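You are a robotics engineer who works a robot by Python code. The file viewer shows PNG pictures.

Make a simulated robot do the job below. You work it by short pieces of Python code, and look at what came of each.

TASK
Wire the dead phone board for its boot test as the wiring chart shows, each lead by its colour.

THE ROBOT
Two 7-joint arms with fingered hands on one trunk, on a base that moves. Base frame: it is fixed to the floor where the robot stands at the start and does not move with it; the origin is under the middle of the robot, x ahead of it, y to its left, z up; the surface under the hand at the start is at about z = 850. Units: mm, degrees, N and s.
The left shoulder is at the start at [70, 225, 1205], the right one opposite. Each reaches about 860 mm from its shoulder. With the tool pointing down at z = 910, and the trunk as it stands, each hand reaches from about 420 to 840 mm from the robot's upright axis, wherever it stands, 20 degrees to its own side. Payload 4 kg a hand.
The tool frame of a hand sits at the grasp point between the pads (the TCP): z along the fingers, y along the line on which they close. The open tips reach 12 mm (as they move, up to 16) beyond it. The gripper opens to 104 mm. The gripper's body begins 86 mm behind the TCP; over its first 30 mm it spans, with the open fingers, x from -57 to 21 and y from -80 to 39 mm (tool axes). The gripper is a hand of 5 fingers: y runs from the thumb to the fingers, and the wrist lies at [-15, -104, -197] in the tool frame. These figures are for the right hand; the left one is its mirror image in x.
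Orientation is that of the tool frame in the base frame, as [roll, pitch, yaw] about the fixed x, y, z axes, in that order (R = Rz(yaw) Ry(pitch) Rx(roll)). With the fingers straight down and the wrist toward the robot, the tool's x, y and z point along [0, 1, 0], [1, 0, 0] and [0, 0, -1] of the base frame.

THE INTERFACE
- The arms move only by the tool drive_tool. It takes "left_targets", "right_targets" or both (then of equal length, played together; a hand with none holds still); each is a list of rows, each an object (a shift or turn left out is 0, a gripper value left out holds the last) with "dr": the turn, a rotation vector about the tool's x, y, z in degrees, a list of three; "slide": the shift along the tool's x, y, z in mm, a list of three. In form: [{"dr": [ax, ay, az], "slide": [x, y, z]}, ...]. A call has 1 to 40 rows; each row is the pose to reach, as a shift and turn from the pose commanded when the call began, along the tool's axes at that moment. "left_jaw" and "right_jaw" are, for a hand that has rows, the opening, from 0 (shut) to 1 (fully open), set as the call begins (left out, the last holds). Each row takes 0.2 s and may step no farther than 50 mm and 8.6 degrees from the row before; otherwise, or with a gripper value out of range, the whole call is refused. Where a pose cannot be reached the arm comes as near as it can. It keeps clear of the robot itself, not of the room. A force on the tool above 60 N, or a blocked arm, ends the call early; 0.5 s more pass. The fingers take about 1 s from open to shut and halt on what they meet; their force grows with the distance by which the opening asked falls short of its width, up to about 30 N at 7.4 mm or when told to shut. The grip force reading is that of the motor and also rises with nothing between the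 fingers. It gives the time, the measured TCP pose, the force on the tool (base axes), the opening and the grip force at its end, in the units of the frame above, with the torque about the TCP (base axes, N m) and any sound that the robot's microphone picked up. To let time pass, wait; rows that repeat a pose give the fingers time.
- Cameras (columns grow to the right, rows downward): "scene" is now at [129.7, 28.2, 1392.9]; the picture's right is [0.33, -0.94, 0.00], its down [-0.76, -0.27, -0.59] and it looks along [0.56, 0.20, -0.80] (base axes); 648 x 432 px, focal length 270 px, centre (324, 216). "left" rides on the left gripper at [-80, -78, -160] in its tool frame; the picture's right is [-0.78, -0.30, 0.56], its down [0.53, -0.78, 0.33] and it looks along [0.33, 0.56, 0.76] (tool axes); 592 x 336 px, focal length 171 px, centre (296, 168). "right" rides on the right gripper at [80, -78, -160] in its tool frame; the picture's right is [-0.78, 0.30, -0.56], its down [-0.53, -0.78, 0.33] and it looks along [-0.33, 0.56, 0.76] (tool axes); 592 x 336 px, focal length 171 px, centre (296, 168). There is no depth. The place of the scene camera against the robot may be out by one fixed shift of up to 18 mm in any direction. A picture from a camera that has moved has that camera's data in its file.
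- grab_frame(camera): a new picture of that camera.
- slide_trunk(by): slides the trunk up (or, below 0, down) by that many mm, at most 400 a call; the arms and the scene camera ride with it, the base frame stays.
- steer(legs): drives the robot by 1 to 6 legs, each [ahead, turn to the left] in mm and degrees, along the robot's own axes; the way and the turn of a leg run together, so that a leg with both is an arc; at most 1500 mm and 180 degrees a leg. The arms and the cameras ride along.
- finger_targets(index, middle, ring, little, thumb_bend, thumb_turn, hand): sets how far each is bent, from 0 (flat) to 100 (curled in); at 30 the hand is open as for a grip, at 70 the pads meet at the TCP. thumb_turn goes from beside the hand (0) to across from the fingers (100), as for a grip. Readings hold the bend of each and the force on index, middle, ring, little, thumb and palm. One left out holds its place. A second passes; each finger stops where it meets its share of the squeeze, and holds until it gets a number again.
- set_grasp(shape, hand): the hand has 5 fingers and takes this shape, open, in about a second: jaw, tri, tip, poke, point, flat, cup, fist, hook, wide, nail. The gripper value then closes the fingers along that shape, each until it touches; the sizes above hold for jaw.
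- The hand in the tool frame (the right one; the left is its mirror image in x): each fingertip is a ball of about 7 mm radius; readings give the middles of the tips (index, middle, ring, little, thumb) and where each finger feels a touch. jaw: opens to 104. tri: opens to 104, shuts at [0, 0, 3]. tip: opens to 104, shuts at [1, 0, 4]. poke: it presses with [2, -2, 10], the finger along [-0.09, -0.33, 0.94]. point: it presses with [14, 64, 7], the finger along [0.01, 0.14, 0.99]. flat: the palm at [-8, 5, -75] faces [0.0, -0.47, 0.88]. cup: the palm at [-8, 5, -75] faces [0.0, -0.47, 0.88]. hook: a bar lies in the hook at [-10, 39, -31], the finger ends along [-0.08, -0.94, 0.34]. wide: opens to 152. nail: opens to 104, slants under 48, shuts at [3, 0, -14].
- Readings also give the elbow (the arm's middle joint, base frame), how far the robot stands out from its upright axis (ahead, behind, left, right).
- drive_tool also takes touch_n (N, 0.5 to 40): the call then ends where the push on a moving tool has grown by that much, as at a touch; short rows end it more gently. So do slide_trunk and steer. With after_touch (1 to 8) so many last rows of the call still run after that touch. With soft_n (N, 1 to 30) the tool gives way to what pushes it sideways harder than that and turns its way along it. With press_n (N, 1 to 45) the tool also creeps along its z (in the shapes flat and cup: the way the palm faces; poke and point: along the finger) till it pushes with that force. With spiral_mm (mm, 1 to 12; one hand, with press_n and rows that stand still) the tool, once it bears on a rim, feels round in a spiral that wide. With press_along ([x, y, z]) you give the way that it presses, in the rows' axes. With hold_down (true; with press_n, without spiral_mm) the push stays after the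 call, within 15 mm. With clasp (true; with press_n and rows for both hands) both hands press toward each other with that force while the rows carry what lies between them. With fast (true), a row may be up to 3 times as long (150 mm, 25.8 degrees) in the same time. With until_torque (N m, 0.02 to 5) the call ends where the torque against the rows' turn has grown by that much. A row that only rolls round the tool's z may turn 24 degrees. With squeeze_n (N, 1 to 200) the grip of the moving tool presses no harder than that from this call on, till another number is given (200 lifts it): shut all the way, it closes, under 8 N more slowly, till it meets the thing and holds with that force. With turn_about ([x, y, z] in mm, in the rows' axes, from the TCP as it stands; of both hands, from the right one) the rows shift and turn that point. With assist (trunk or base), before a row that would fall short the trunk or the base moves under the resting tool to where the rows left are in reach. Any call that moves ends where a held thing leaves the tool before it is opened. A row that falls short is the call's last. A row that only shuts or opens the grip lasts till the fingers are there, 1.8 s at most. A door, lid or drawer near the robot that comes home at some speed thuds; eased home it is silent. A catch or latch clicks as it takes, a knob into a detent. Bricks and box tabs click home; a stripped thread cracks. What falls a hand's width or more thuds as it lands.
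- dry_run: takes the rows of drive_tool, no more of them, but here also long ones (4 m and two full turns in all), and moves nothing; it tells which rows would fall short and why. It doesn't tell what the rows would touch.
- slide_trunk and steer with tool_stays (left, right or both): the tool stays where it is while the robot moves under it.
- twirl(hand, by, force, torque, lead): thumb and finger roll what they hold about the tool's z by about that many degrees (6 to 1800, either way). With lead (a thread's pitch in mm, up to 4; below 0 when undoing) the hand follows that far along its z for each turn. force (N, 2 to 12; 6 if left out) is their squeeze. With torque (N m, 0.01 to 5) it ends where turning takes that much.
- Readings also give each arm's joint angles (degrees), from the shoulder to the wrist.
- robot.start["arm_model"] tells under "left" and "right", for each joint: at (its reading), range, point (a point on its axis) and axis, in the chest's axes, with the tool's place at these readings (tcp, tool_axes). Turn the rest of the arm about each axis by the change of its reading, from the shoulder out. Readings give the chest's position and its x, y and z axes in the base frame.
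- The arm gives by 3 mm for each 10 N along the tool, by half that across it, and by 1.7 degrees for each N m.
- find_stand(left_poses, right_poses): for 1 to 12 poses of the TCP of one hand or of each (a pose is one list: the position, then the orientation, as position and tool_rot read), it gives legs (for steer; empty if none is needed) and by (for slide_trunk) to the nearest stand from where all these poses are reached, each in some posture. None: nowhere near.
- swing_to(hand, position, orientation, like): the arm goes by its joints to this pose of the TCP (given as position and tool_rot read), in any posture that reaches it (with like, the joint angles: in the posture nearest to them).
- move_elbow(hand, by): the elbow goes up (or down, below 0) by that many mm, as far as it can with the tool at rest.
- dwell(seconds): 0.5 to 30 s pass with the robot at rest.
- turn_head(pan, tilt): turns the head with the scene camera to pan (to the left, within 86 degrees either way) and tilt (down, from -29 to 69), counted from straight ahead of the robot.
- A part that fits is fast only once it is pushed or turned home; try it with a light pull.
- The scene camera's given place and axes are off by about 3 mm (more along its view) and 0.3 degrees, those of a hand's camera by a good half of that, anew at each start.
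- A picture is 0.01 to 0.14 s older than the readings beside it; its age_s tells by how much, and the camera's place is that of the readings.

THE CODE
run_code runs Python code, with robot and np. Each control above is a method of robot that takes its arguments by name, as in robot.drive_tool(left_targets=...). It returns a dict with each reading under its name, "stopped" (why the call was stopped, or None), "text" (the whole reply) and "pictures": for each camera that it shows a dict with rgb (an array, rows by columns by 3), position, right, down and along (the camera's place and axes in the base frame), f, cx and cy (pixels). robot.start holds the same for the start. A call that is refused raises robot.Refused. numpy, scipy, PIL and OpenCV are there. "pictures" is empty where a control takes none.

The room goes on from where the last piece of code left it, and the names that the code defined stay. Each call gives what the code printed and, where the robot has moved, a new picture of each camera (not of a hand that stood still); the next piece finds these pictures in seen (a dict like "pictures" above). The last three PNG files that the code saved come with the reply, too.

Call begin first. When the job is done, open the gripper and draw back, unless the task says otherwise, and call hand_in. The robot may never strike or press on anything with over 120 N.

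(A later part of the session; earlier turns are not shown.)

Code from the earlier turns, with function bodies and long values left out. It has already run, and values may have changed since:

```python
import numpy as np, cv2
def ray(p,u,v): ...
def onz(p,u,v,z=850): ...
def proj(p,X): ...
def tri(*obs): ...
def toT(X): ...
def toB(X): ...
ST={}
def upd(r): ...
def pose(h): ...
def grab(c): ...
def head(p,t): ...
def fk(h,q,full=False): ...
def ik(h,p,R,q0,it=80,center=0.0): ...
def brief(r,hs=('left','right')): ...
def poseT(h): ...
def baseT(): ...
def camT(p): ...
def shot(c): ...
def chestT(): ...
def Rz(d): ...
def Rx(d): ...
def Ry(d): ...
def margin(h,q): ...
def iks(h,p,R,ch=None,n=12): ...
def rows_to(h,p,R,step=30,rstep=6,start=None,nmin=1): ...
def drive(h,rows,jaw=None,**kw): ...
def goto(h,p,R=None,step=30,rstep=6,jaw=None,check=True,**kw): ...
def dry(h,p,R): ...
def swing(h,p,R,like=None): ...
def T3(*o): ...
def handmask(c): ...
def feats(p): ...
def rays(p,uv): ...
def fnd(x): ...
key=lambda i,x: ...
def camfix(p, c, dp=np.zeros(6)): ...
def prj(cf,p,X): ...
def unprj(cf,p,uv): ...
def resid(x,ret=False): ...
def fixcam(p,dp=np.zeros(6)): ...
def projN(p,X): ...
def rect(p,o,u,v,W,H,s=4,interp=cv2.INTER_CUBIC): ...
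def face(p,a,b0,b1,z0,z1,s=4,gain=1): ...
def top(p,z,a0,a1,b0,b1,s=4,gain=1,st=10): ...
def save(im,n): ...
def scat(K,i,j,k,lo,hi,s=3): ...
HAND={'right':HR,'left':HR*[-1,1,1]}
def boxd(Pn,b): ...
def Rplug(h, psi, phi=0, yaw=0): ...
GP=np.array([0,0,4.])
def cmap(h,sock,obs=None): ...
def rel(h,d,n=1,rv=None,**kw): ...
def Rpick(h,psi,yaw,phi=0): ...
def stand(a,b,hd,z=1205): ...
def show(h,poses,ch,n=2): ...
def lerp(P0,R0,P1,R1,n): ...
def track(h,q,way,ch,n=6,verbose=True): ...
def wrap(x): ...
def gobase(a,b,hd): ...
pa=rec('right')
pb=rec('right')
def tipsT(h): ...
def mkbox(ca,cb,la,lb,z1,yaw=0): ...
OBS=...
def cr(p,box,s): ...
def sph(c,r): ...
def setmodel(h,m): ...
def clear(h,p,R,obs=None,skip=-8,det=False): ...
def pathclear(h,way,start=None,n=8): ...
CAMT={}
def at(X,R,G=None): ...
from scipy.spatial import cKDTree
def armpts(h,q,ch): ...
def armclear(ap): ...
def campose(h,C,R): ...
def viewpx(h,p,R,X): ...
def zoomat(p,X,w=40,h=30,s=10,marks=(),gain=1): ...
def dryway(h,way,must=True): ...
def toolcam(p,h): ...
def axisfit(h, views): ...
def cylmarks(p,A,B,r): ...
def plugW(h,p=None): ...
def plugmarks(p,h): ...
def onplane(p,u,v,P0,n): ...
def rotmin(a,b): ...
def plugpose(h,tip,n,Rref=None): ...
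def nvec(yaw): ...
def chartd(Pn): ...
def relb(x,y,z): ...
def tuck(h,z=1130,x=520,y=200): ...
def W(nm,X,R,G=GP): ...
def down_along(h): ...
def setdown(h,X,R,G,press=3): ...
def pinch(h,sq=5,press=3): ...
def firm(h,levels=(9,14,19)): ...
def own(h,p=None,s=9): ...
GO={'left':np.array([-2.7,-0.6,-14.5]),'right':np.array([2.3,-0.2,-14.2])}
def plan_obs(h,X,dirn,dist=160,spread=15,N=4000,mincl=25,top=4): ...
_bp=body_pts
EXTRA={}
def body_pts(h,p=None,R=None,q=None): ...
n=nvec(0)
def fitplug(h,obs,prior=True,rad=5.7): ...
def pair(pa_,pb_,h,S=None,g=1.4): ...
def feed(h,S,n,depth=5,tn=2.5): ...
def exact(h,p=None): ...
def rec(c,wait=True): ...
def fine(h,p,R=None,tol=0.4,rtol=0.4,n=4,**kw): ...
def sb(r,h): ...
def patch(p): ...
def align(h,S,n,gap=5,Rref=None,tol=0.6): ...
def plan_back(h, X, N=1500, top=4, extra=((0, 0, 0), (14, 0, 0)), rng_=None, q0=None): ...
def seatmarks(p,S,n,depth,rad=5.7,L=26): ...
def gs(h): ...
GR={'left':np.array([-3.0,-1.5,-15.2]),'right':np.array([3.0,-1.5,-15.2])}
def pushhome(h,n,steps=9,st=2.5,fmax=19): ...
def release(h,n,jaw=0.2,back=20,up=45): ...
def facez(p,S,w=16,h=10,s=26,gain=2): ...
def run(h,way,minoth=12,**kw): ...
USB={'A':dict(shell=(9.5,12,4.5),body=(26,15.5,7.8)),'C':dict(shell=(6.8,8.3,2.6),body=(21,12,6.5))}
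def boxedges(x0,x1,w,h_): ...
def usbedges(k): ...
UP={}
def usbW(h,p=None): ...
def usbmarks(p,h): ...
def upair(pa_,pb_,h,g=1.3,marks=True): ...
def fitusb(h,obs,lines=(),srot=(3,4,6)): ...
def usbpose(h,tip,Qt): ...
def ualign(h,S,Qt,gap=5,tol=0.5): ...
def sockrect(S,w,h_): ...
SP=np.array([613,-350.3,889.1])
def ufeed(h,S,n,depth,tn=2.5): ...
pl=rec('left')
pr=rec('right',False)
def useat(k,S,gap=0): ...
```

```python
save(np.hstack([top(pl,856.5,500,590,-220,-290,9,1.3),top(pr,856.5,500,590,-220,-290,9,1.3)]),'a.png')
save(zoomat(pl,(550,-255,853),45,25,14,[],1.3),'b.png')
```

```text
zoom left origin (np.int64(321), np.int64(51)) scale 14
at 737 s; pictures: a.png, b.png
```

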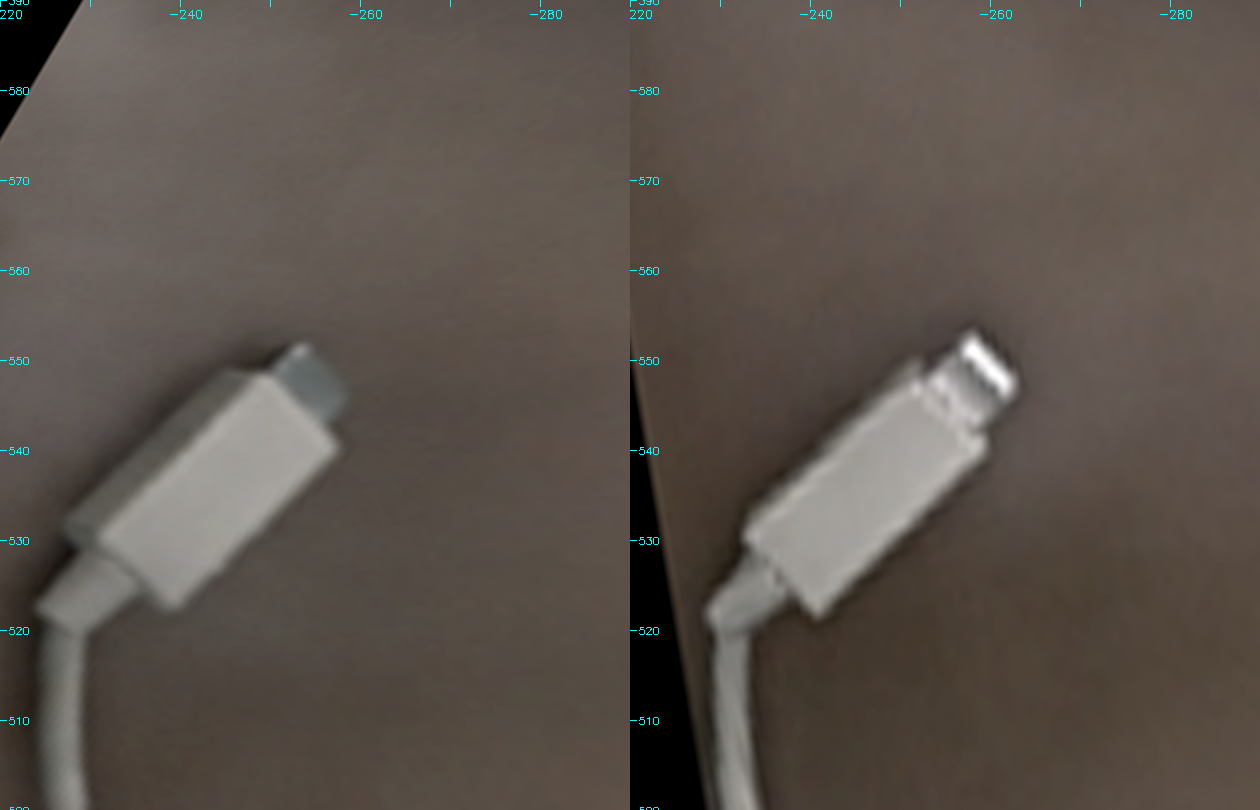

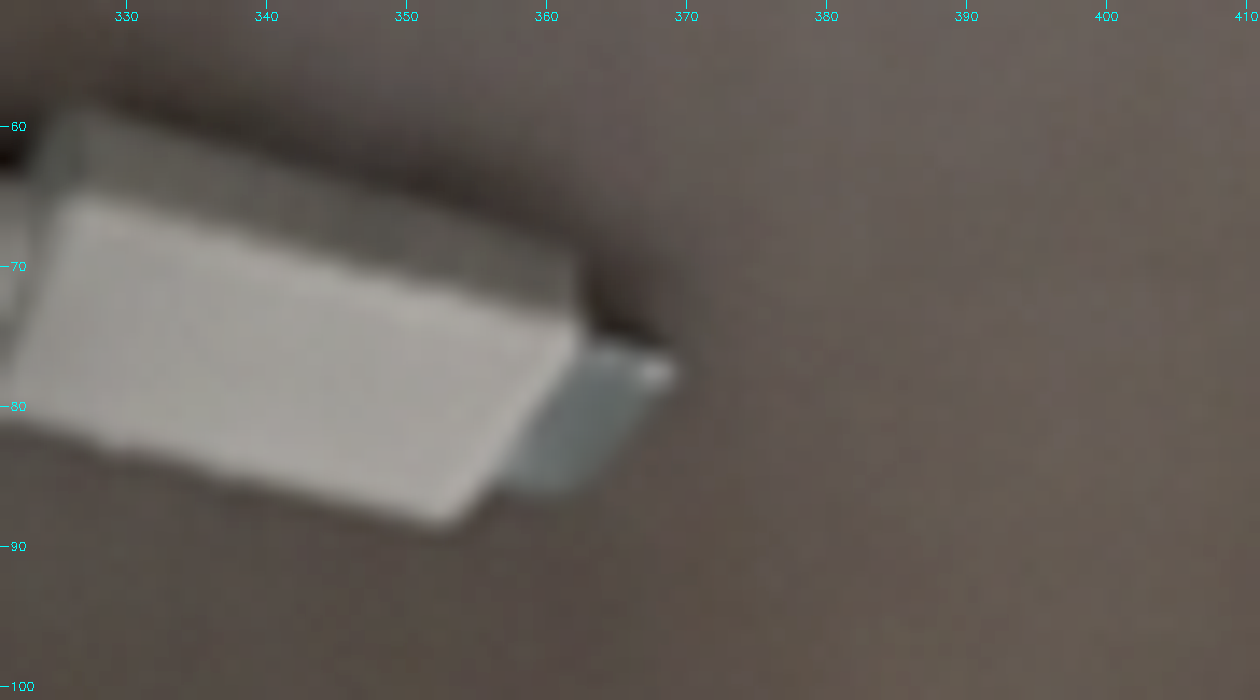

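```python
USB['C']=dict(shell=(7.0,8.3,2.6),body=(26,12,6.3))
OBS['usbA']=mkbox(590,-350,46,16,893)
p,R=poseT('left');run('left',[('b',p+[-10,110,60],R),('a',np.array([470,-30,1100.]),R)],step=25)
p,R=poseT('right');run('right',[('b',p+[-50,0,110],R)],step=25)
GN=GO['right'];Rk=Rplug('right',85,-1.5,-45)
way=[W('ab',(535,-245,920),Rk,GN),W('pick',(535,-245,856),Rk,GN),W('pre',(595,-208,888),Rplug('right',84,0,0),GN)]
for s in[(35,-99,-5,1324),(35,30,-5,1324),(20,30,-5,1370),(40,60,-15,1324)]:
    print(s);track('right',np.array(ST['right_joint angles']),way,stand(*s))
```

```text
goto left stop None err [-0.5  4.   0.9] 0.2
(35, -99, -5, 1324)
   ab [  77    2 -114   57  -88  101    9] m 14 e 0.0 elb [ 404. -350. 1240.]
   pick [  67   -2 -110   43  -97   99    3] m 14 e 0.0 elb [ 386. -323. 1188.]
   pre [  73   -3 -116   56 -114   91  -24] m 17 e 0.0 elb [ 399. -322. 1222.]
(35, 30, -5, 1324)
   ab [  79   19 -115   67  -93   98    2] m 15 e 0.0 elb [ 385. -320. 1255.]
   pick [  70   15 -112   56  -99   95   -1] m 17 e 0.0 elb [ 378. -296. 1205.]
   pre [  76   16 -117   70 -119   86  -26] m 21 e 0.0 elb [ 388. -301. 1237.]
(20, 30, -5, 1370)
   ab [  72   14 -112   54  -98   96   -3] m 16 e 0.0 elb [ 369. -291. 1262.]
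   pick [  62    7 -108   36 -105   92  -11] m 19 e 0.0 elb [ 355. -249. 1210.]
   pre [  69   11 -115   57 -122   82  -31] m 24 e 0.0 elb [ 368. -273. 1246.]
(40, 60, -15, 1324)
   ab [  77    7 -114   55  -96   99   -7] m 16 e 0.0 elb [ 352. -282. 1244.]
   pick [  68    3 -111   41 -104   95  -12] m 16 e 0.0 elb [ 343. -250. 1192.]
   pre [  75    5 -116   60 -121   84  -35] m 21 e 0.0 elb [ 351. -271. 1228.]
at 743 s; pictures: scene, right, left
```

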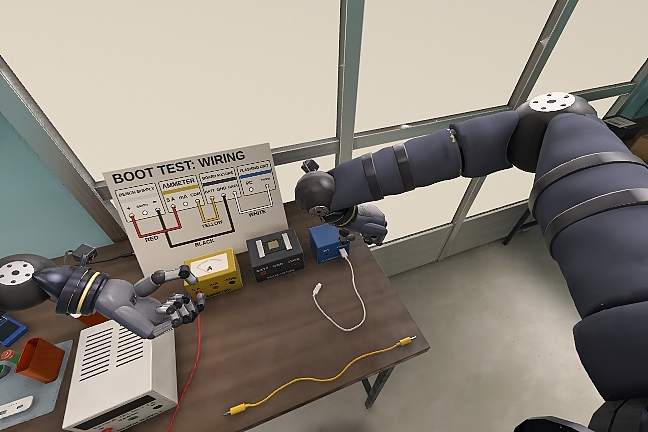

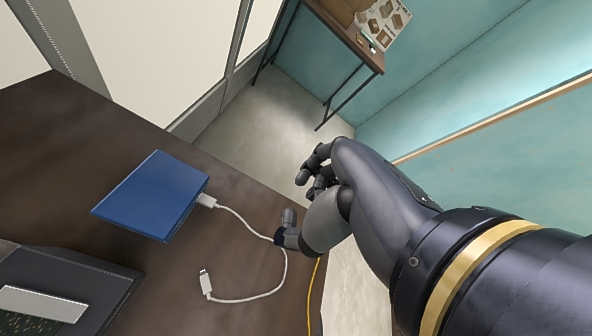

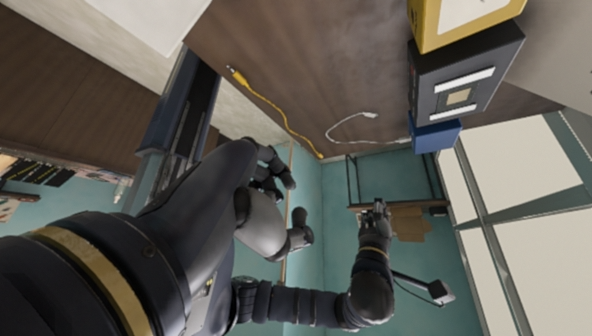

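```python
drive('right',[{}]*3,jaw=0.22)
run('right',[W('ab',(520,-235,960),Rk,GN),W('ab',(515,-225,895),Rk,GN)],step=20)
pr=rec('right');save(top(pr,855.5,500,590,-210,-290,10,1.3),'a.png');print(pr['position'])
```

```text
goto right stop None err [2.4 0.5 1.9] 0.2
[ 616.1 -213.3 1045.3]
at 749 s; pictures: scene, right, a.png
```

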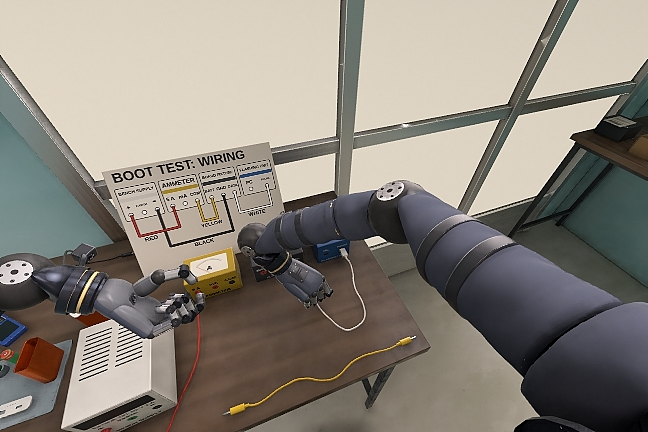

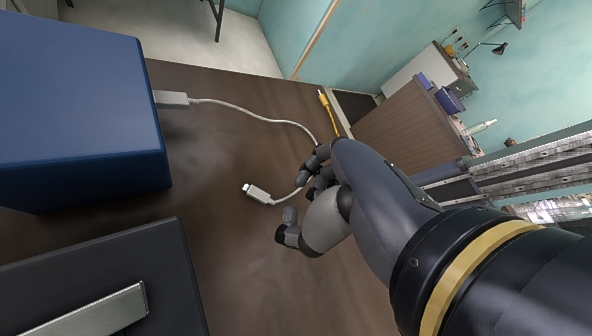

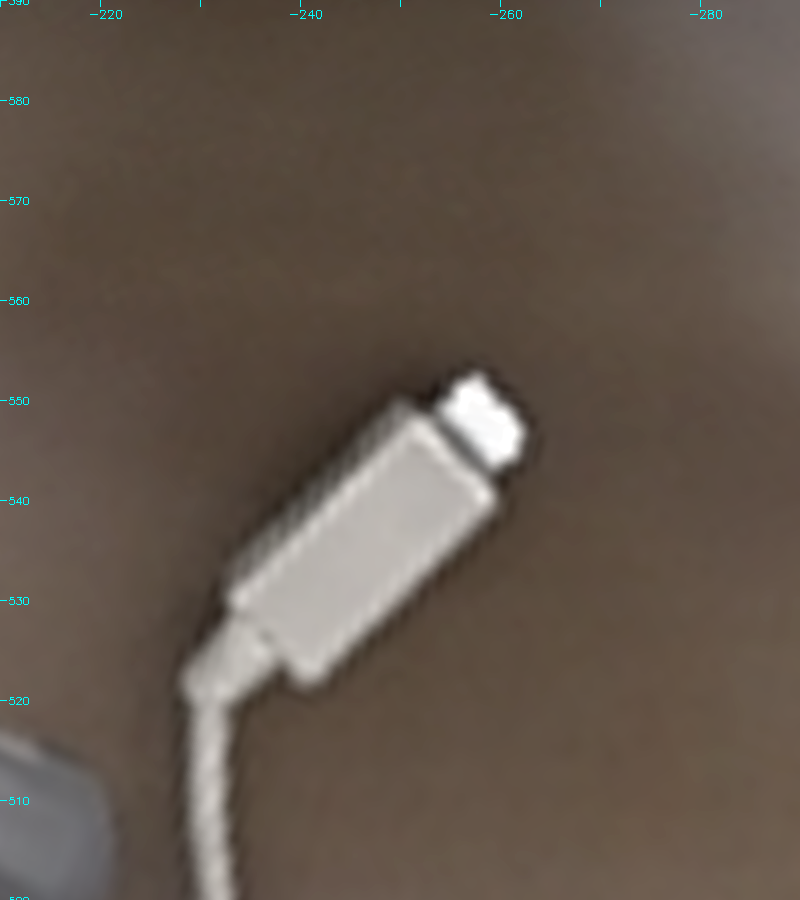

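```python
Rk=Rplug('right',85,-1.5,-45.5)
setdown('right',(533.3,-244.4),Rk,GO['right'],press=5);i1=own('right')
pinch('right',sq=5,press=5);i2=own('right');GRP=exact('right')
r=rel('right',(0,0,8),2);print(r['stopped']);gs('right');i3=own('right')
upd(robot.dwell(seconds=2));gs('right')
save(np.hstack([i2,i3]),'a.png')
```

```text
down (array([ 519.6, -259.2,  858.8]), array([ 546. , -232. ,  858.8])) [0.2 0.  3.6]
  tips [3.2, 18.9, -14.1] [2.0, -19.0, -15.0] touch [[-2.7, -21.2, -9.1]] ff [0.1, 0.1, 0.0, 0.0, 4.3, 0.1] gap 23.5
pinch None (array([ 525.6, -252.3,  858.6]), array([ 542.6, -236.2,  859.1])) [0.8 0.7 5.2]
  tips [2.9, 9.9, -14.6] [3.2, -13.6, -15.6] touch [[1.6, 6.3, -10.3], [1.2, -8.4, -10.7]] ff [7.7, 0.0, 0.1, 0.0, 7.6, 0.0] gap 8.4
None
  tips [2.5, 9.4, -13.1] [2.8, -12.8, -15.4] touch [[1.7, 4.9, -11.6], [1.6, -6.6, -13.1]] ff [4.0, 0.0, 0.0, 0.1, 4.0, 0.0] gap 7.7
  tips [2.5, 9.4, -13.1] [2.8, -12.8, -15.4] touch [[2.3, 5.5, -11.2], [2.4, -7.3, -12.9]] ff [4.9, 0.0, 0.1, 0.0, 4.9, 0.0] gap 7.5
at 762 s; pictures: scene, right, a.png
```

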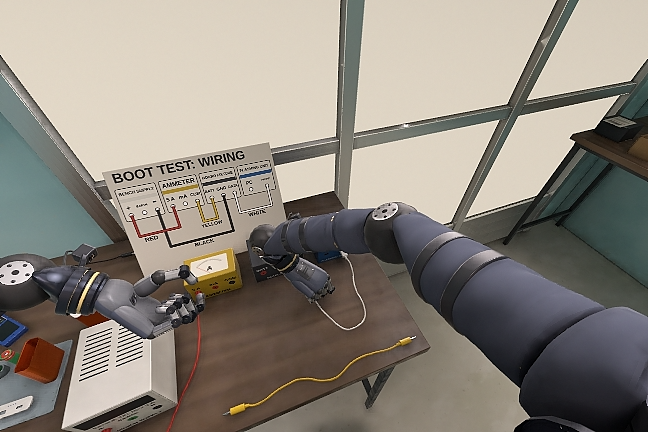

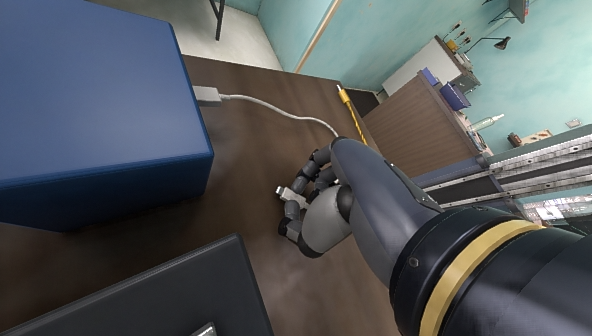

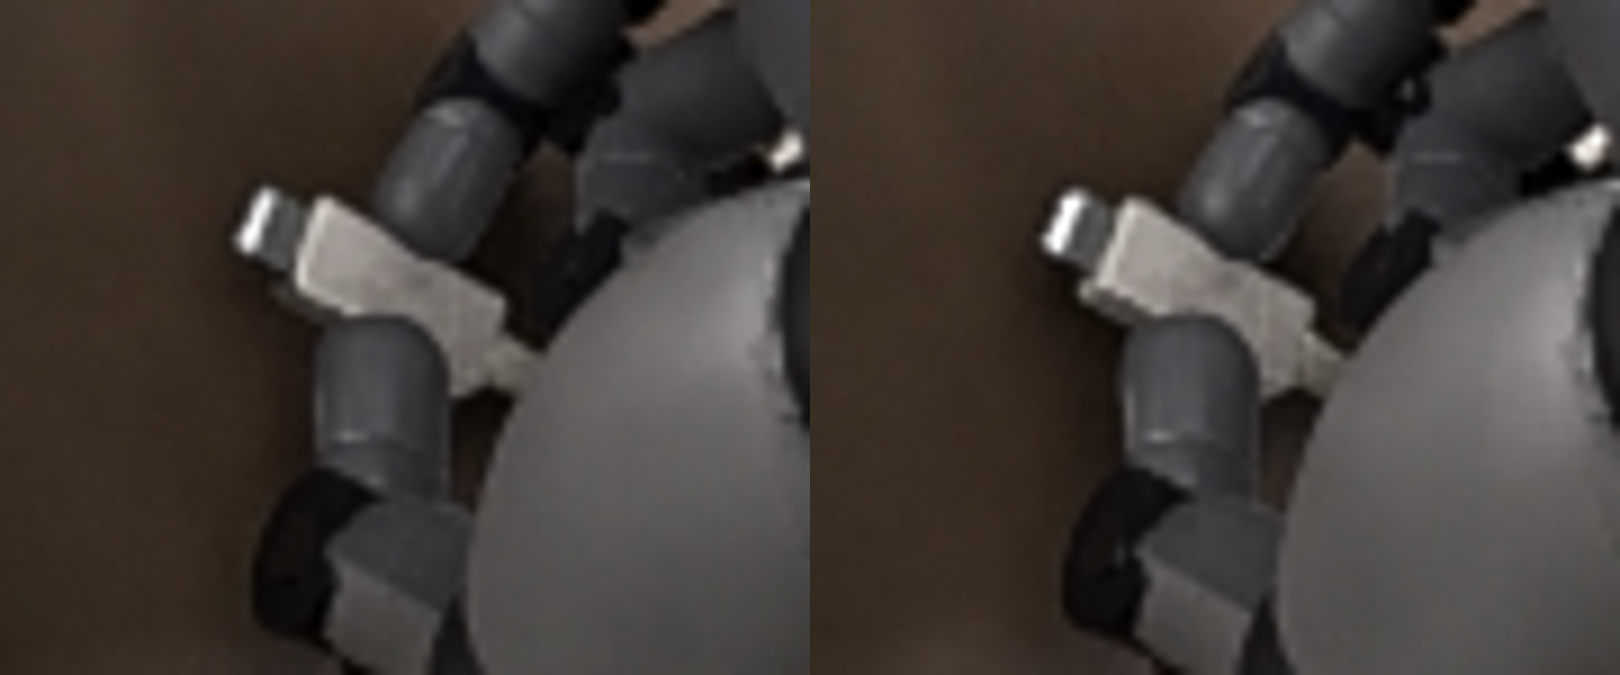

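```python
import inspect
names='upd poseT baseT chestT brief gs head shot rec exact goto rel drive fine run W at dryway swing iks track show stand gobase tuck relb Rplug Rpick mkbox clear setmodel plan_obs plan_back campose viewpx setdown pinch firm own tipsT top face facez zoomat save onz onplane tri projN plugW plugmarks fitplug pair plugpose align feed seatmarks nvec usbW usbmarks upair fitusb usbpose ualign ufeed sockrect useat pushhome release'.split()
ok=0
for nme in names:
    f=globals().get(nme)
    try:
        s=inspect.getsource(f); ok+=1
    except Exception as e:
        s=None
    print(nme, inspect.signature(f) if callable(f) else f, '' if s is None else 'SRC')
print(ok)
print(USB, UP)
print(OBS.keys() if isinstance(OBS,dict) else OBS)
print(GP,GO,GR,GN)
```

```text
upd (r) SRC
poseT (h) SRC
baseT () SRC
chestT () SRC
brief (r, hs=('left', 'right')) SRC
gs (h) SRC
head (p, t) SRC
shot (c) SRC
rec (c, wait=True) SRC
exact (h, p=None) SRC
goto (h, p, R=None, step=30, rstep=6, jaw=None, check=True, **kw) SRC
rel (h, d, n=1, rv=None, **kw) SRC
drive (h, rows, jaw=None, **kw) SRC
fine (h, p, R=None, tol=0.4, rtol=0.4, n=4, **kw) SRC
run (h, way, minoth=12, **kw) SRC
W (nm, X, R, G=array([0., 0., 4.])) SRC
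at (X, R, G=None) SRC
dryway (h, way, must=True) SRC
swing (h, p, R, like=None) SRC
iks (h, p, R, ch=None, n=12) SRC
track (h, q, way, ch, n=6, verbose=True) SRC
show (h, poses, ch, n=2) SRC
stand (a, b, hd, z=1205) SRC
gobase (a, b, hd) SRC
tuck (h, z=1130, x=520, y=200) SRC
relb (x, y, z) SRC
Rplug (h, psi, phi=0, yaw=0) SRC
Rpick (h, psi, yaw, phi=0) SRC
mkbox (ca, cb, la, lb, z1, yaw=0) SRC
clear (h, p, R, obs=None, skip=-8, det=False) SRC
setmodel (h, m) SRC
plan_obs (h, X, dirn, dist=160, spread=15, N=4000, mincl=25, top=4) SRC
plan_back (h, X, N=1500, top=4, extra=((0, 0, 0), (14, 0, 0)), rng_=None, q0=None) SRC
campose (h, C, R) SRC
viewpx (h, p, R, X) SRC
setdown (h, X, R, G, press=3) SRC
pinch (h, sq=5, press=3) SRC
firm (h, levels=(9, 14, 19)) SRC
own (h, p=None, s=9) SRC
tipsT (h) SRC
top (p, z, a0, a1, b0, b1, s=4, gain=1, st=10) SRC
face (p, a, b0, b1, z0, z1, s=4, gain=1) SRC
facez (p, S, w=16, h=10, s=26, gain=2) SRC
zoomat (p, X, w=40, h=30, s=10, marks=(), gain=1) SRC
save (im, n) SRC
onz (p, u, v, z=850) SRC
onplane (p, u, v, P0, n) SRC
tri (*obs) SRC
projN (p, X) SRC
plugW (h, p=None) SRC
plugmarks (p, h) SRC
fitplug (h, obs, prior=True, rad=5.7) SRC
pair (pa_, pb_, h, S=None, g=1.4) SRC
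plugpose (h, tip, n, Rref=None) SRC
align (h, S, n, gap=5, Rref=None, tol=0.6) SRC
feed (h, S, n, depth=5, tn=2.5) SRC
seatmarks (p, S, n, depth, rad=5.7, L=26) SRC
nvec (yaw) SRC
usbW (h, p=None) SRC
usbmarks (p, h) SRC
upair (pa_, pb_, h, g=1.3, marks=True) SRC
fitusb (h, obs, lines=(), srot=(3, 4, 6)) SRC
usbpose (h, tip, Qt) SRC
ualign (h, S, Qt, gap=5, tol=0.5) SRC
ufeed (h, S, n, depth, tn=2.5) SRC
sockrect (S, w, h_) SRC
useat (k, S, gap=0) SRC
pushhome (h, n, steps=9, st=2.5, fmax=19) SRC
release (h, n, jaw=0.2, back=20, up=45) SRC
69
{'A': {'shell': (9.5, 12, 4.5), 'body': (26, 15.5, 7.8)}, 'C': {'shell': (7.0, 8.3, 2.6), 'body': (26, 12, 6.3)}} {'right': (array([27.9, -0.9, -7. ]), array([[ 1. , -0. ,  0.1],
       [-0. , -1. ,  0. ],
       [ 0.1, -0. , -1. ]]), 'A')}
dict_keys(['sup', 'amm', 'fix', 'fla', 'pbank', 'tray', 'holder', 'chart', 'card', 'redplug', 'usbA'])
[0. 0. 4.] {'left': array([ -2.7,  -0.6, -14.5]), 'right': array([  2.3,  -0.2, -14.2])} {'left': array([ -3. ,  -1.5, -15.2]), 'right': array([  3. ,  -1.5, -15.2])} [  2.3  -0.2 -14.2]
at 762 s; pictures: none, as the robot has not moved
```

```python
tip=np.array([549.5,-260.3,853.3])
UP['right']=(GRP[1].T@(tip-GRP[0]), GRP[1].T@Rz(-45.5),'C')
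print(UP)
pr=rec('right');ps=rec('scene');pl=rec('left')
print(usbW('right'));gs('right')
T,Q=usbW('right',pr)
save(zoomat(pr,T-17*Q[:,0],40,30,12,usbmarks(pr,'right'),1.3),'a.png')
save(cr(ps,(0,0,648,432),2),'b.png')
```

```text
{'right': (array([23.3, -1.7, -7.9]), array([[ 1. , -0. ,  0.1],
       [-0. , -1. ,  0. ],
       [ 0.1, -0. , -1. ]]), 'C')}
(array([ 550.5, -260.6,  858.4]), array([[ 0.7,  0.7,  0. ],
       [-0.7,  0.7, -0. ],
       [-0. , -0. ,  1. ]]))
  tips [2.5, 9.4, -13.1] [2.8, -12.8, -15.4] touch [[1.5, 4.7, -11.7], [2.0, -8.0, -12.6]] ff [4.8, 0.0, 0.0, 0.1, 4.9, 0.0] gap 7.5
zoom right origin (np.int64(249), np.int64(167)) scale 12
at 764 s; pictures: scene, a.png, b.png
```

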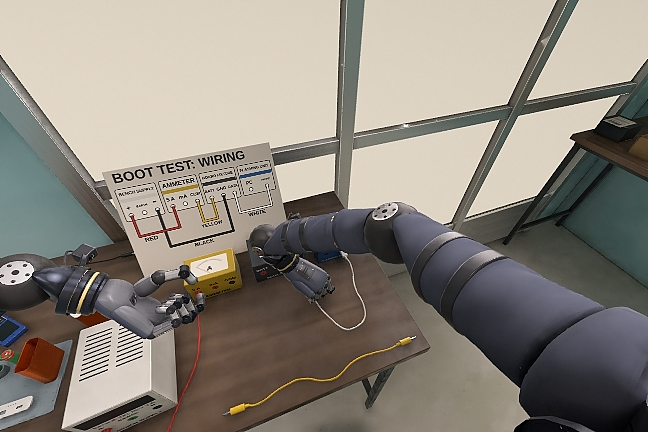

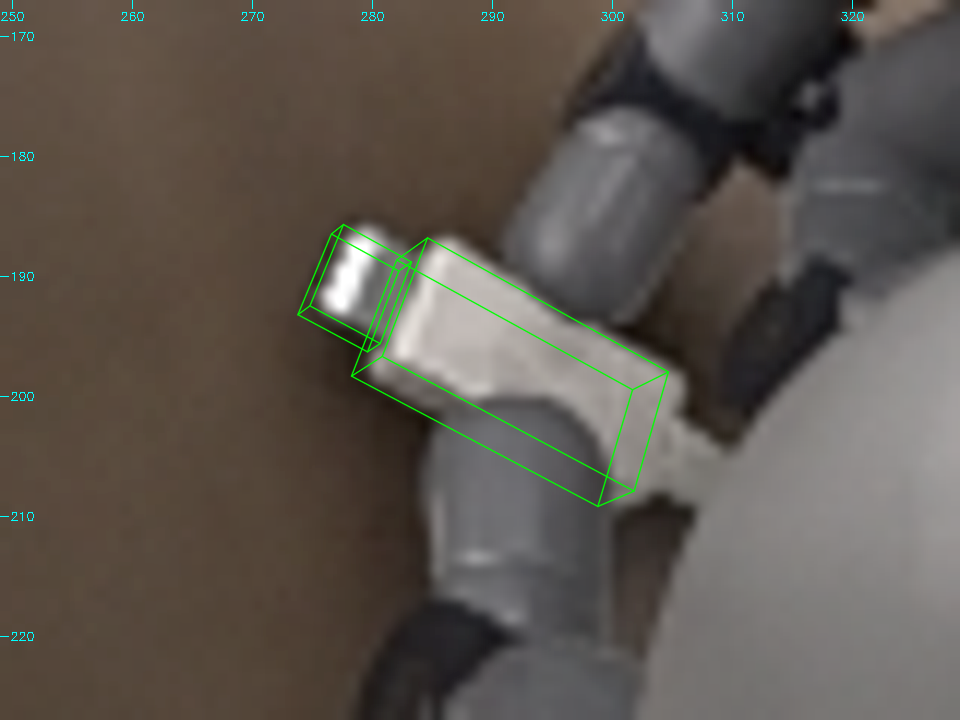

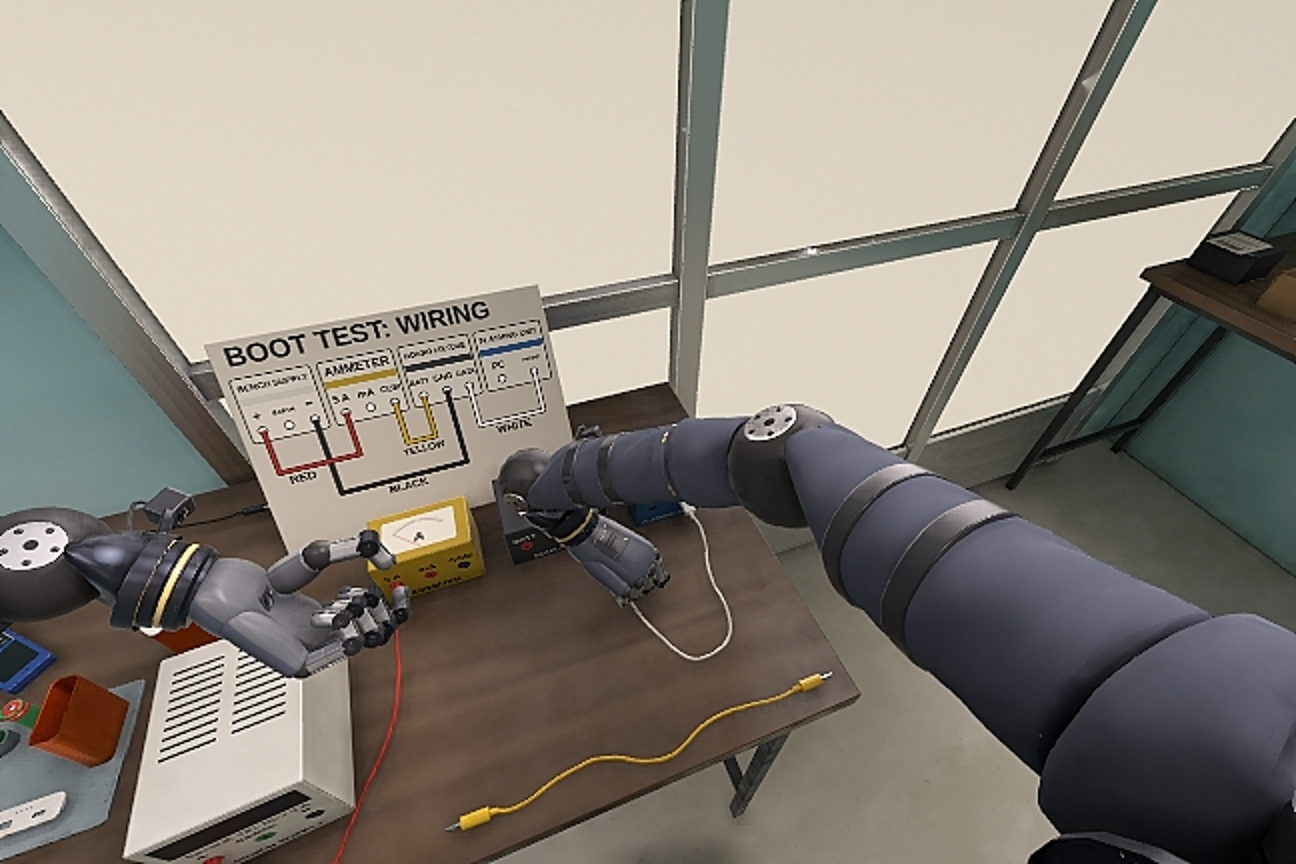

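```python
S=np.array([613,-208,887.6]);I3=np.eye(3);n=nvec(0)
for gap in (30,10,0,-7):
    p,R=usbpose('right',S-gap*n,I3);print(gap,p,clear('right',p,R,det=True))
p0,R0=exact('right')
pA,RA=usbpose('right',S-35*n+[0,0,3],I3)
way=[('up',p0+[0,0,30],R0),('pre',pA,RA)]
q=np.array(ST['right_joint angles']);print(q)
track('right',q,way+[('in',)+usbpose('right',S+7*n,I3)],chestT())
rel('right',(0,0,24),3)
run('right',way,step=10,rstep=4);gs('right');print(usbW('right'))
print(poseT('left'))
```

```text
30 [ 560.5 -209.7  877.6] {}
10 [ 580.5 -209.7  877.6] {'fix': 14.4}
0 [ 590.5 -209.7  877.6] {'fix': 4.4}
-7 [ 597.5 -209.7  877.6] {'fix': -2.6}
[  69.5   -1.1 -113.2   47.8  -92.7   98.3    6.1]
   up [  73    2 -112   54  -91  101    9] m 14 e 0.0 elb [ 403. -347. 1217.]
   pre [  77    0 -119   69 -110   94  -15] m 15 e 0.0 elb [ 409. -338. 1236.]
   in [  74   -4 -116   56 -113   92  -24] m 19 e 0.0 elb [ 405. -318. 1223.]
goto right stop None err [-1.1  3.   0.2] 0.6
  tips [2.5, 9.4, -13.1] [2.0, -12.5, -14.9] touch [[1.3, 4.5, -11.2], [2.2, -7.7, -13.1]] ff [5.0, 0.1, 0.1, 0.1, 5.1, 0.0] gap 7.5
(array([ 576.9, -204.8,  890.6]), array([[ 1., -0.,  0.],
       [ 0.,  1., -0.],
       [-0.,  0.,  1.]]))
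(array([ 471.5,  -27.3, 1100.3]), array([[-0.9, -0.4,  0. ],
       [-0. , -0. , -1. ],
       [ 0.4, -0.9,  0. ]]))
at 768 s; pictures: scene, right
```

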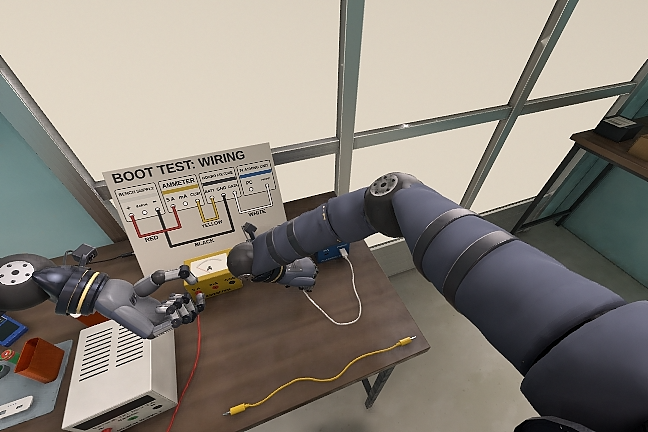

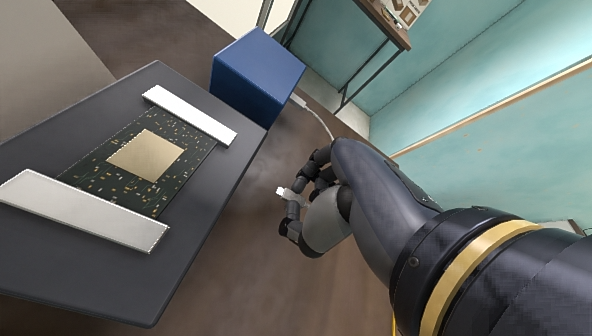

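```python
p,R=usbpose('right',S+7*n,I3)
Hh=HAND['right'];Pn=Hh@R.T+p
m=(Pn[:,0]>608)
print(len(Pn),m.sum())
for z0 in range(880,1060,10):
    k=(Pn[:,2]>=z0)&(Pn[:,2]<z0+10)
    if k.any():
        i=np.argmax(np.where(k,Pn[:,0],-1));print(z0,Pn[i],Hh[i])
EXTRA['right']=[np.array([20,0,0]),np.array([42,0,0])]
res=plan_obs('left',S-[8,0,0],[-0.45,0.88,0.12],dist=140,mincl=18,N=5000)
```

```text
7521 387
880 [ 603.2 -187.8  888.8] [  6.5 -21.7 -11.1]
890 [ 608.  -174.6  896.1] [ 11.9 -34.8 -18.3]
900 [ 606.8 -187.   909.1] [ 12. -22. -31.]
910 [ 607.2 -168.9  917.5] [ 13.  -39.9 -39.8]
920 [ 608.5 -180.7  924.1] [ 15. -28. -46.]
930 [ 613.1 -177.3  939.5] [ 21. -31. -61.]
940 [ 615.3 -177.1  948.8] [ 24. -31. -70.]
950 [ 615.  -174.   951.7] [ 24. -34. -73.]
960 [ 611.2 -170.8  960.3] [ 21. -37. -82.]
970 [ 607.  -212.5  970. ] [ 18.   5. -91.]
980 [ 603.3 -164.2  980.5] [  15.  -43. -103.]
990 [ 599.4 -148.9  991.8] [  12.  -58. -115.]
1000 [ 607.  -145.6 1007.5] [  21.  -61. -130.]
1010 [ 606.7 -145.5 1010.5] [  21.  -61. -133.]
1020 [ 602.5 -121.1 1024.6] [  18.  -85. -148.]
1030 [ 673.7 -115.4 1037. ] [  90.  -91. -154.]
1040 [ 678.9 -109.2 1046.4] [  96.  -97. -163.]
1050 [ 680.7 -117.9 1058.8] [  99.  -88. -175.]
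5 [0, 0, 5, 0]
at 768 s; pictures: none, as the robot has not moved
```

```python
pL,RL=exact('left');print(CAMT['left'][0],RL@CAMT['left'][0],RL@CAMT['left'][1],ST['left_joint angles'])
for dirn,dist in (([-0.7,0.68,0.15],150),([-0.55,0.8,0.25],150),([-0.6,0.75,0.15],180)):
    print(dirn);res=plan_obs('left',S-[8,0,0],dirn,dist=dist,mincl=14,N=5000)
    globals().setdefault('RES',[]).append(res)
```

```text
[ -79.7  -74.2 -159.1] [ 96.9 163.   34.6] [[ 0.9 -0.2 -0.5]
 [-0.5 -0.3 -0.8]
 [-0.   0.9 -0.4]] [71.9, 67.4, -90.8, 113.9, -45.9, 50.3, -50.9]
[-0.7, 0.68, 0.15]
[ 483. -299.  941.] [ -66.  -17. -161.] cl 27 20 16 D 149 [-71.  67.  22.] [ 25.  17. -71.  85. -73.   6. -61.] [ 282.  185. 1034.] [476.  77.]
[ 490. -305.  938.] [ -66.  -18. -154.] cl 25 25 17 D 157 [-78.  60.  18.] [ 35.  17. -87.  85. -68. -12. -54.] [ 321.  178. 1057.] [472.  92.]
[ 483. -295.  923.] [ -73.  -15. -153.] cl 16 27 22 D 170 [-75.  62.  21.] [  44.   18. -100.   88.  -48.  -19.  -64.] [ 359.  183. 1090.] [462. 110.]
[ 469. -253.  948.] [ -59.  -13. -167.] cl 27 19 18 D 178 [-59.  80.  15.] [ 14.  19. -56.  87. -57.  22. -91.] [ 227.  206. 1017.] [433.  82.]
31 [0, 1, 2, 0]
[-0.55, 0.8, 0.25]
[ 468. -250.  923.] [ -79.  -14. -165.] cl 23 17 32 D 184 [-53.  79.  31.] [  55.   26. -108.   94.  -54.   -7.  -56.] [ 389.  225. 1143.] [443. 116.]
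[ 470. -267.  971.] [ -69.  -26. -163.] cl 63 23 19 D 184 [-62.  71.  32.] [ 40.  27. -88.  97. -58.  -1. -52.] [ 339.  234. 1091.] [468.  81.]
[ 467. -282.  929.] [ -81.  -17. -158.] cl 33 29 65 D 177 [-66.  65.  37.] [  61.   19. -115.   95.  -33.  -18.  -64.] [ 412.  184. 1159.] [472. 100.]
[ 483. -265.  973.] [ -60.  -28. -160.] cl 56 19 20 D 180 [-67.  71.  19.] [ 20.  21. -65.  93. -58.   8. -68.] [ 255.  212. 1029.] [455.  93.]
18 [0, 3, 4, 0]
[-0.6, 0.75, 0.15]
[ 468. -255.  937.] [ -64.   -5. -163.] cl 18 24 23 D 186 [-60.  77.  21.] [ 14.  20. -59.  89. -69.  15. -86.] [ 229.  210. 1018.] [415.  80.]
[ 459. -240.  991.] [ -52.  -31. -170.] cl 55 34 18 D 197 [-66.  74.  15.] [ 14.  24. -58.  95. -43.  21. -82.] [ 229.  231. 1025.] [485.  76.]
[ 457. -228.  907.] [ -86.  -34. -154.] cl 19 29 26 D 217 [-60.  79.  12.] [  55.   29. -110.   98.  -50.   -5.  -38.] [ 386.  240. 1147.] [465. 206.]
[ 465. -258.  927.] [ -77.  -33. -154.] cl 30 18 19 D 200 [-69.  71.  14.] [  46.   26. -100.   96.  -48.   -9.  -48.] [ 361.  227. 1109.] [477. 173.]
78 [0, 0, 6, 0]
at 768 s; pictures: none, as the robot has not moved
```

```python
RES=[]
for dirn,dist in (([-0.3,0.95,0.12],150),([-0.3,0.93,0.2],185)):
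    print(dirn);res=plan_obs('left',S-[8,0,0],dirn,dist=dist,spread=9,mincl=12,N=9000,top=5)
    RES.append(res)
```

```text
[-0.3, 0.95, 0.12]
19 [0, 1, 18, 0]
[-0.3, 0.93, 0.2]
[ 477. -206.  901.] [ -90.  -26. -162.] cl 13 19 21 D 205 [-37.  90.  22.] [ 51.  32. -98.  93. -77.  15. -26.] [ 369.  259. 1138.] [434. 193.]
[ 485. -193.  904.] [ -92.  -22. -162.] cl 17 17 30 D 216 [-32.  90.  28.] [  55.   34. -101.   95.  -86.   14.  -17.] [ 378.  265. 1155.] [416. 187.]
[ 452. -168.  908.] [-101.  -45. -166.] cl 30 38 22 D 222 [-28.  95.  16.] [ 48.  35. -86.  89. -60.  46. -32.] [ 357.  275. 1135.] [479. 256.]
[ 453. -182.  935.] [-84. -20. 178.] cl 43 27 20 D 209 [-25.  90.  35.] [ 44.  37. -83.  94. -64.  36. -57.] [ 342.  284. 1126.] [459. 128.]
181 [0, 17, 59, 0]
at 768 s; pictures: none, as the robot has not moved
```

```python
pO,RO=RES[1][2]
pL,RL=exact('left')
way=[('over',pO+[-10,0,110],RO),('obs',pO,RO)]
track('left',np.array(ST['left_joint angles']),way,chestT())
run('left',way,step=25,rstep=5,mincl=12)
brief(ST)
pa=rec('left');pb=rec('right')
save(pa['rgb'],'a.png');save(upair(pa,pb,'right'),'b.png');save(upair(pa,pb,'right',marks=False),'c.png')
```

```text
over [ 49  41 -75 106 -70  52 -11] m 30 e 0.0 elb [ 352.  302. 1155.]
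   obs [ 39  34 -73  89 -70  53 -28] m 40 e 0.0 elb [ 330.  271. 1104.]
Traceback (most recent call last):
  File "code122", line 5, in <module>
    run('left',way,step=25,rstep=5,mincl=12)
    ~~~^^^^^^^^^^^^^^^^^^^^^^^^^^^^^^^^^^^^^
  File "code101", line 7, in run
    if m<minoth:raise RuntimeError('near other hand %s %.0f'%(nm,m))
                ^^^^^^^^^^^^^^^^^^^^^^^^^^^^^^^^^^^^^^^^^^^^^^^^^^^^
RuntimeError: near other hand over -16
at 768 s; pictures: none, as the robot has not moved
```

```python
oh,oa=_bp('right');T_=cKDTree(oh);Ta_=cKDTree(oa)
def oth(h,p,R):
    o='right' if h=='left' else 'left';oh,oa=_bp(o);P=HAND[h][::6]@R.T+p
    return round(min(cKDTree(oh).query(P)[0].min(),cKDTree(oa).query(P)[0].min()-55))
for p in ([430,-50,1020],[430,-60,980],[440,-110,950],[430,-120,930],pO):
    p=np.array(p,float);print(p,oth('left',p,RO),clear('left',p,RO,det=True))
```

```text
[ 430.  -50. 1020.] 36 {}
[430. -60. 980.] 48 {'sup': 9.3}
[ 440. -110.  950.] 47 {'sup': 21.2}
[ 430. -120.  930.] 64 {}
[ 451.8 -167.9  908.3] 38 {}
at 768 s; pictures: none, as the robot has not moved
```

```python
way=[('a',np.array([430,-60,1030.]),RO),('b',np.array([430,-130,950.]),RO),('obs',pO,RO)]
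track('left',np.array(ST['left_joint angles']),way,chestT())
run('left',way,step=25,rstep=5,mincl=12)
pa=rec('left');pb=rec('right')
save(pa['rgb'],'a.png');save(upair(pa,pb,'right'),'b.png');save(upair(pa,pb,'right',marks=False),'c.png')
```

```text
a [ 44  58 -68 113 -60  58 -23] m 30 e 0.0 elb [ 293.  378. 1191.]
   b [ 38  43 -70 102 -71  53 -23] m 33 e 0.0 elb [ 312.  317. 1126.]
   obs [ 39  34 -72  89 -71  53 -28] m 44 e 0.0 elb [ 329.  271. 1103.]
zoom left origin (np.int64(388), np.int64(214)) scale 12
zoom right origin (np.int64(264), np.int64(177)) scale 15
zoom left origin (np.int64(388), np.int64(214)) scale 12
zoom right origin (np.int64(264), np.int64(177)) scale 15
at 773 s; pictures: scene, left, a.png, b.png, c.png
```

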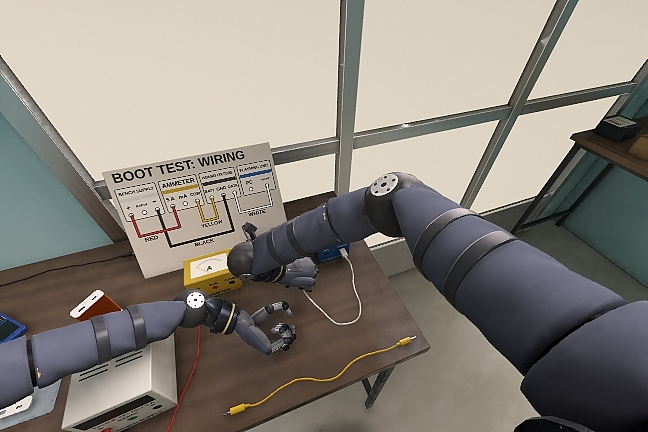

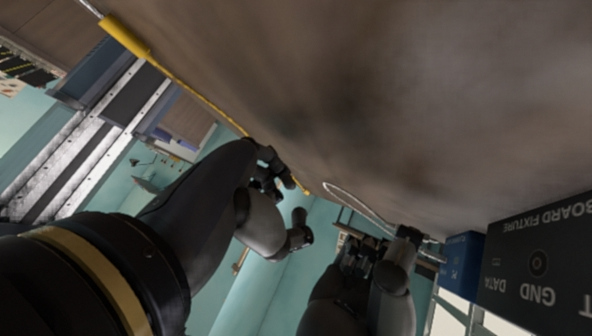

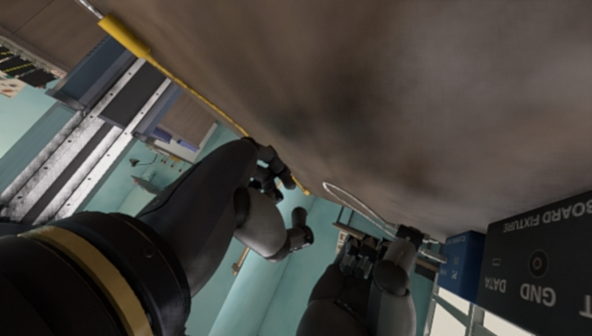

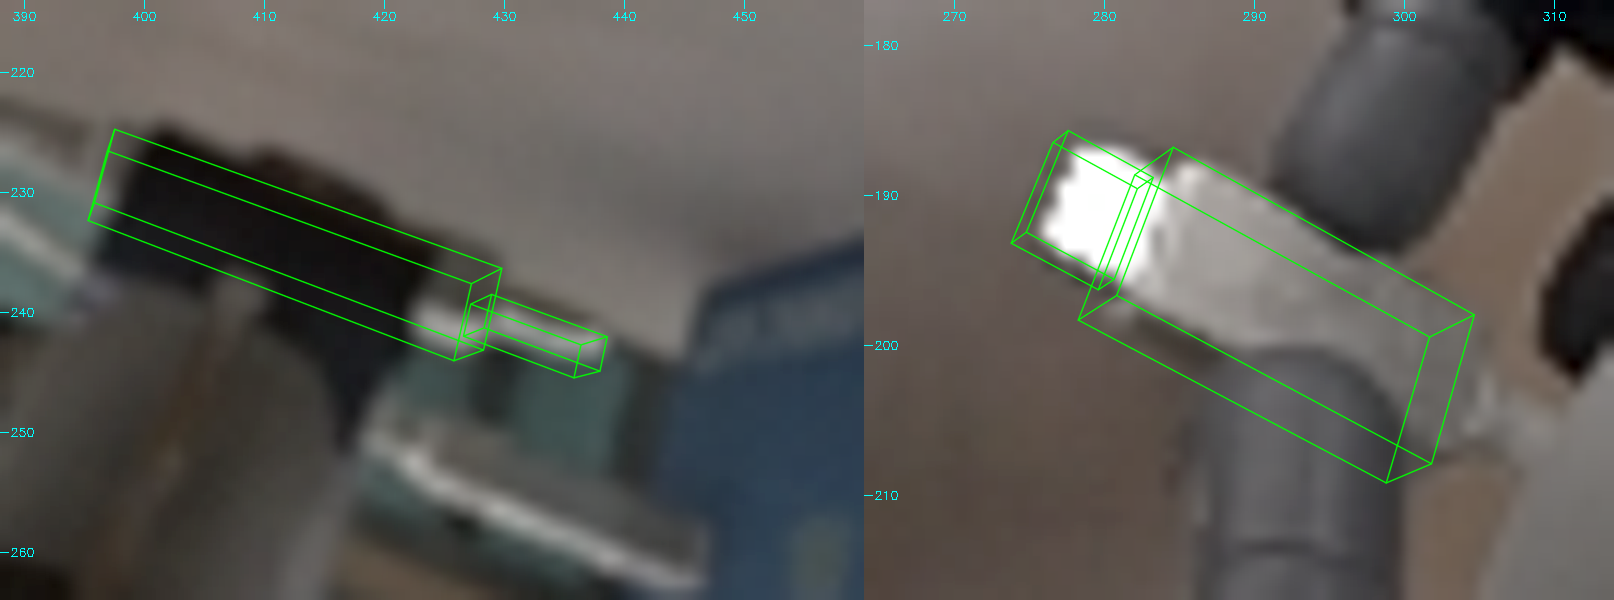

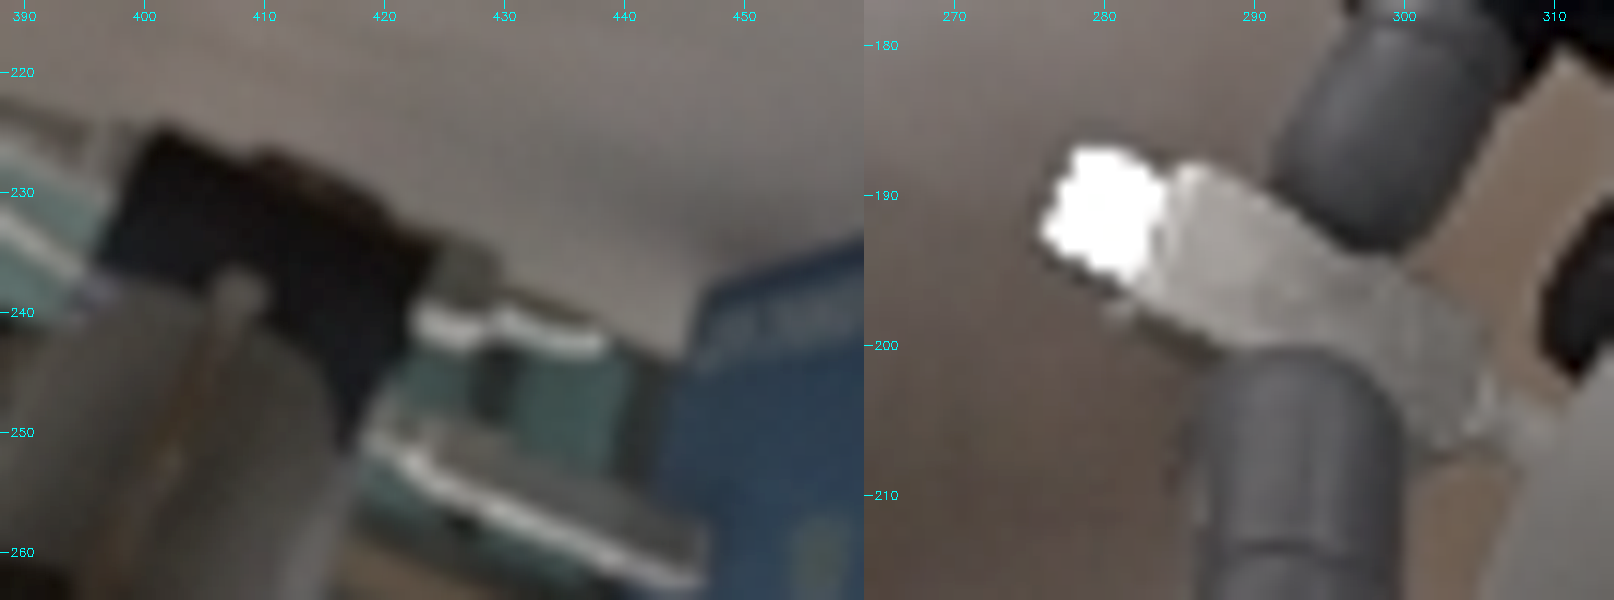

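```python
fitusb('right',[(pb,(0,-4.15,1.3),(278.0,186.5)),(pb,(0,4.15,1.3),(275.5,192.9)),(pb,(-7,-6,3.15),(285.2,187.4)),(pb,(-33,-6,3.15),(305.8,198.6)),(pa,(0,0,1.3),(438.3,242.6))],
 lines=[(pa,(0,1.3),(430,240.4)),(pa,(0,3.15),(425,241.4)),(pb,(-6,3.15),(290,190.2)),(pb,(6,3.15),(286,199.2))])
save(upair(pa,pb,'right'),'a.png')
save(np.hstack([zoomat(pa,S,22,16,18,[sockrect(S,9.6,3.5)],2.2),zoomat(pa,S,22,16,18,[],2.2)]),'b.png')
save(facez(pa,S),'c.png')
```

```text
change [-0.9  0.5  2.   1.4  5.3 -2. ] sd [0.2 0.3 0.3 2.4 2.1 1.4] 
 res [-1.  -0.6 -1.9 -0.4 -1.4 -0.4 -1.  -0.5 -3.8  0.1 -0.9  0.1 -0.2  1.   0.5  1.3 -0.3] 
 world tip [ 575.6 -206.3  888. ] rpy [ 1.4  5.6 -1.6]
zoom left origin (np.int64(387), np.int64(212)) scale 12
zoom right origin (np.int64(265), np.int64(177)) scale 15
zoom left origin (np.int64(472), np.int64(246)) scale 18
zoom left origin (np.int64(472), np.int64(246)) scale 18
at 773 s; pictures: a.png, b.png, c.png
```

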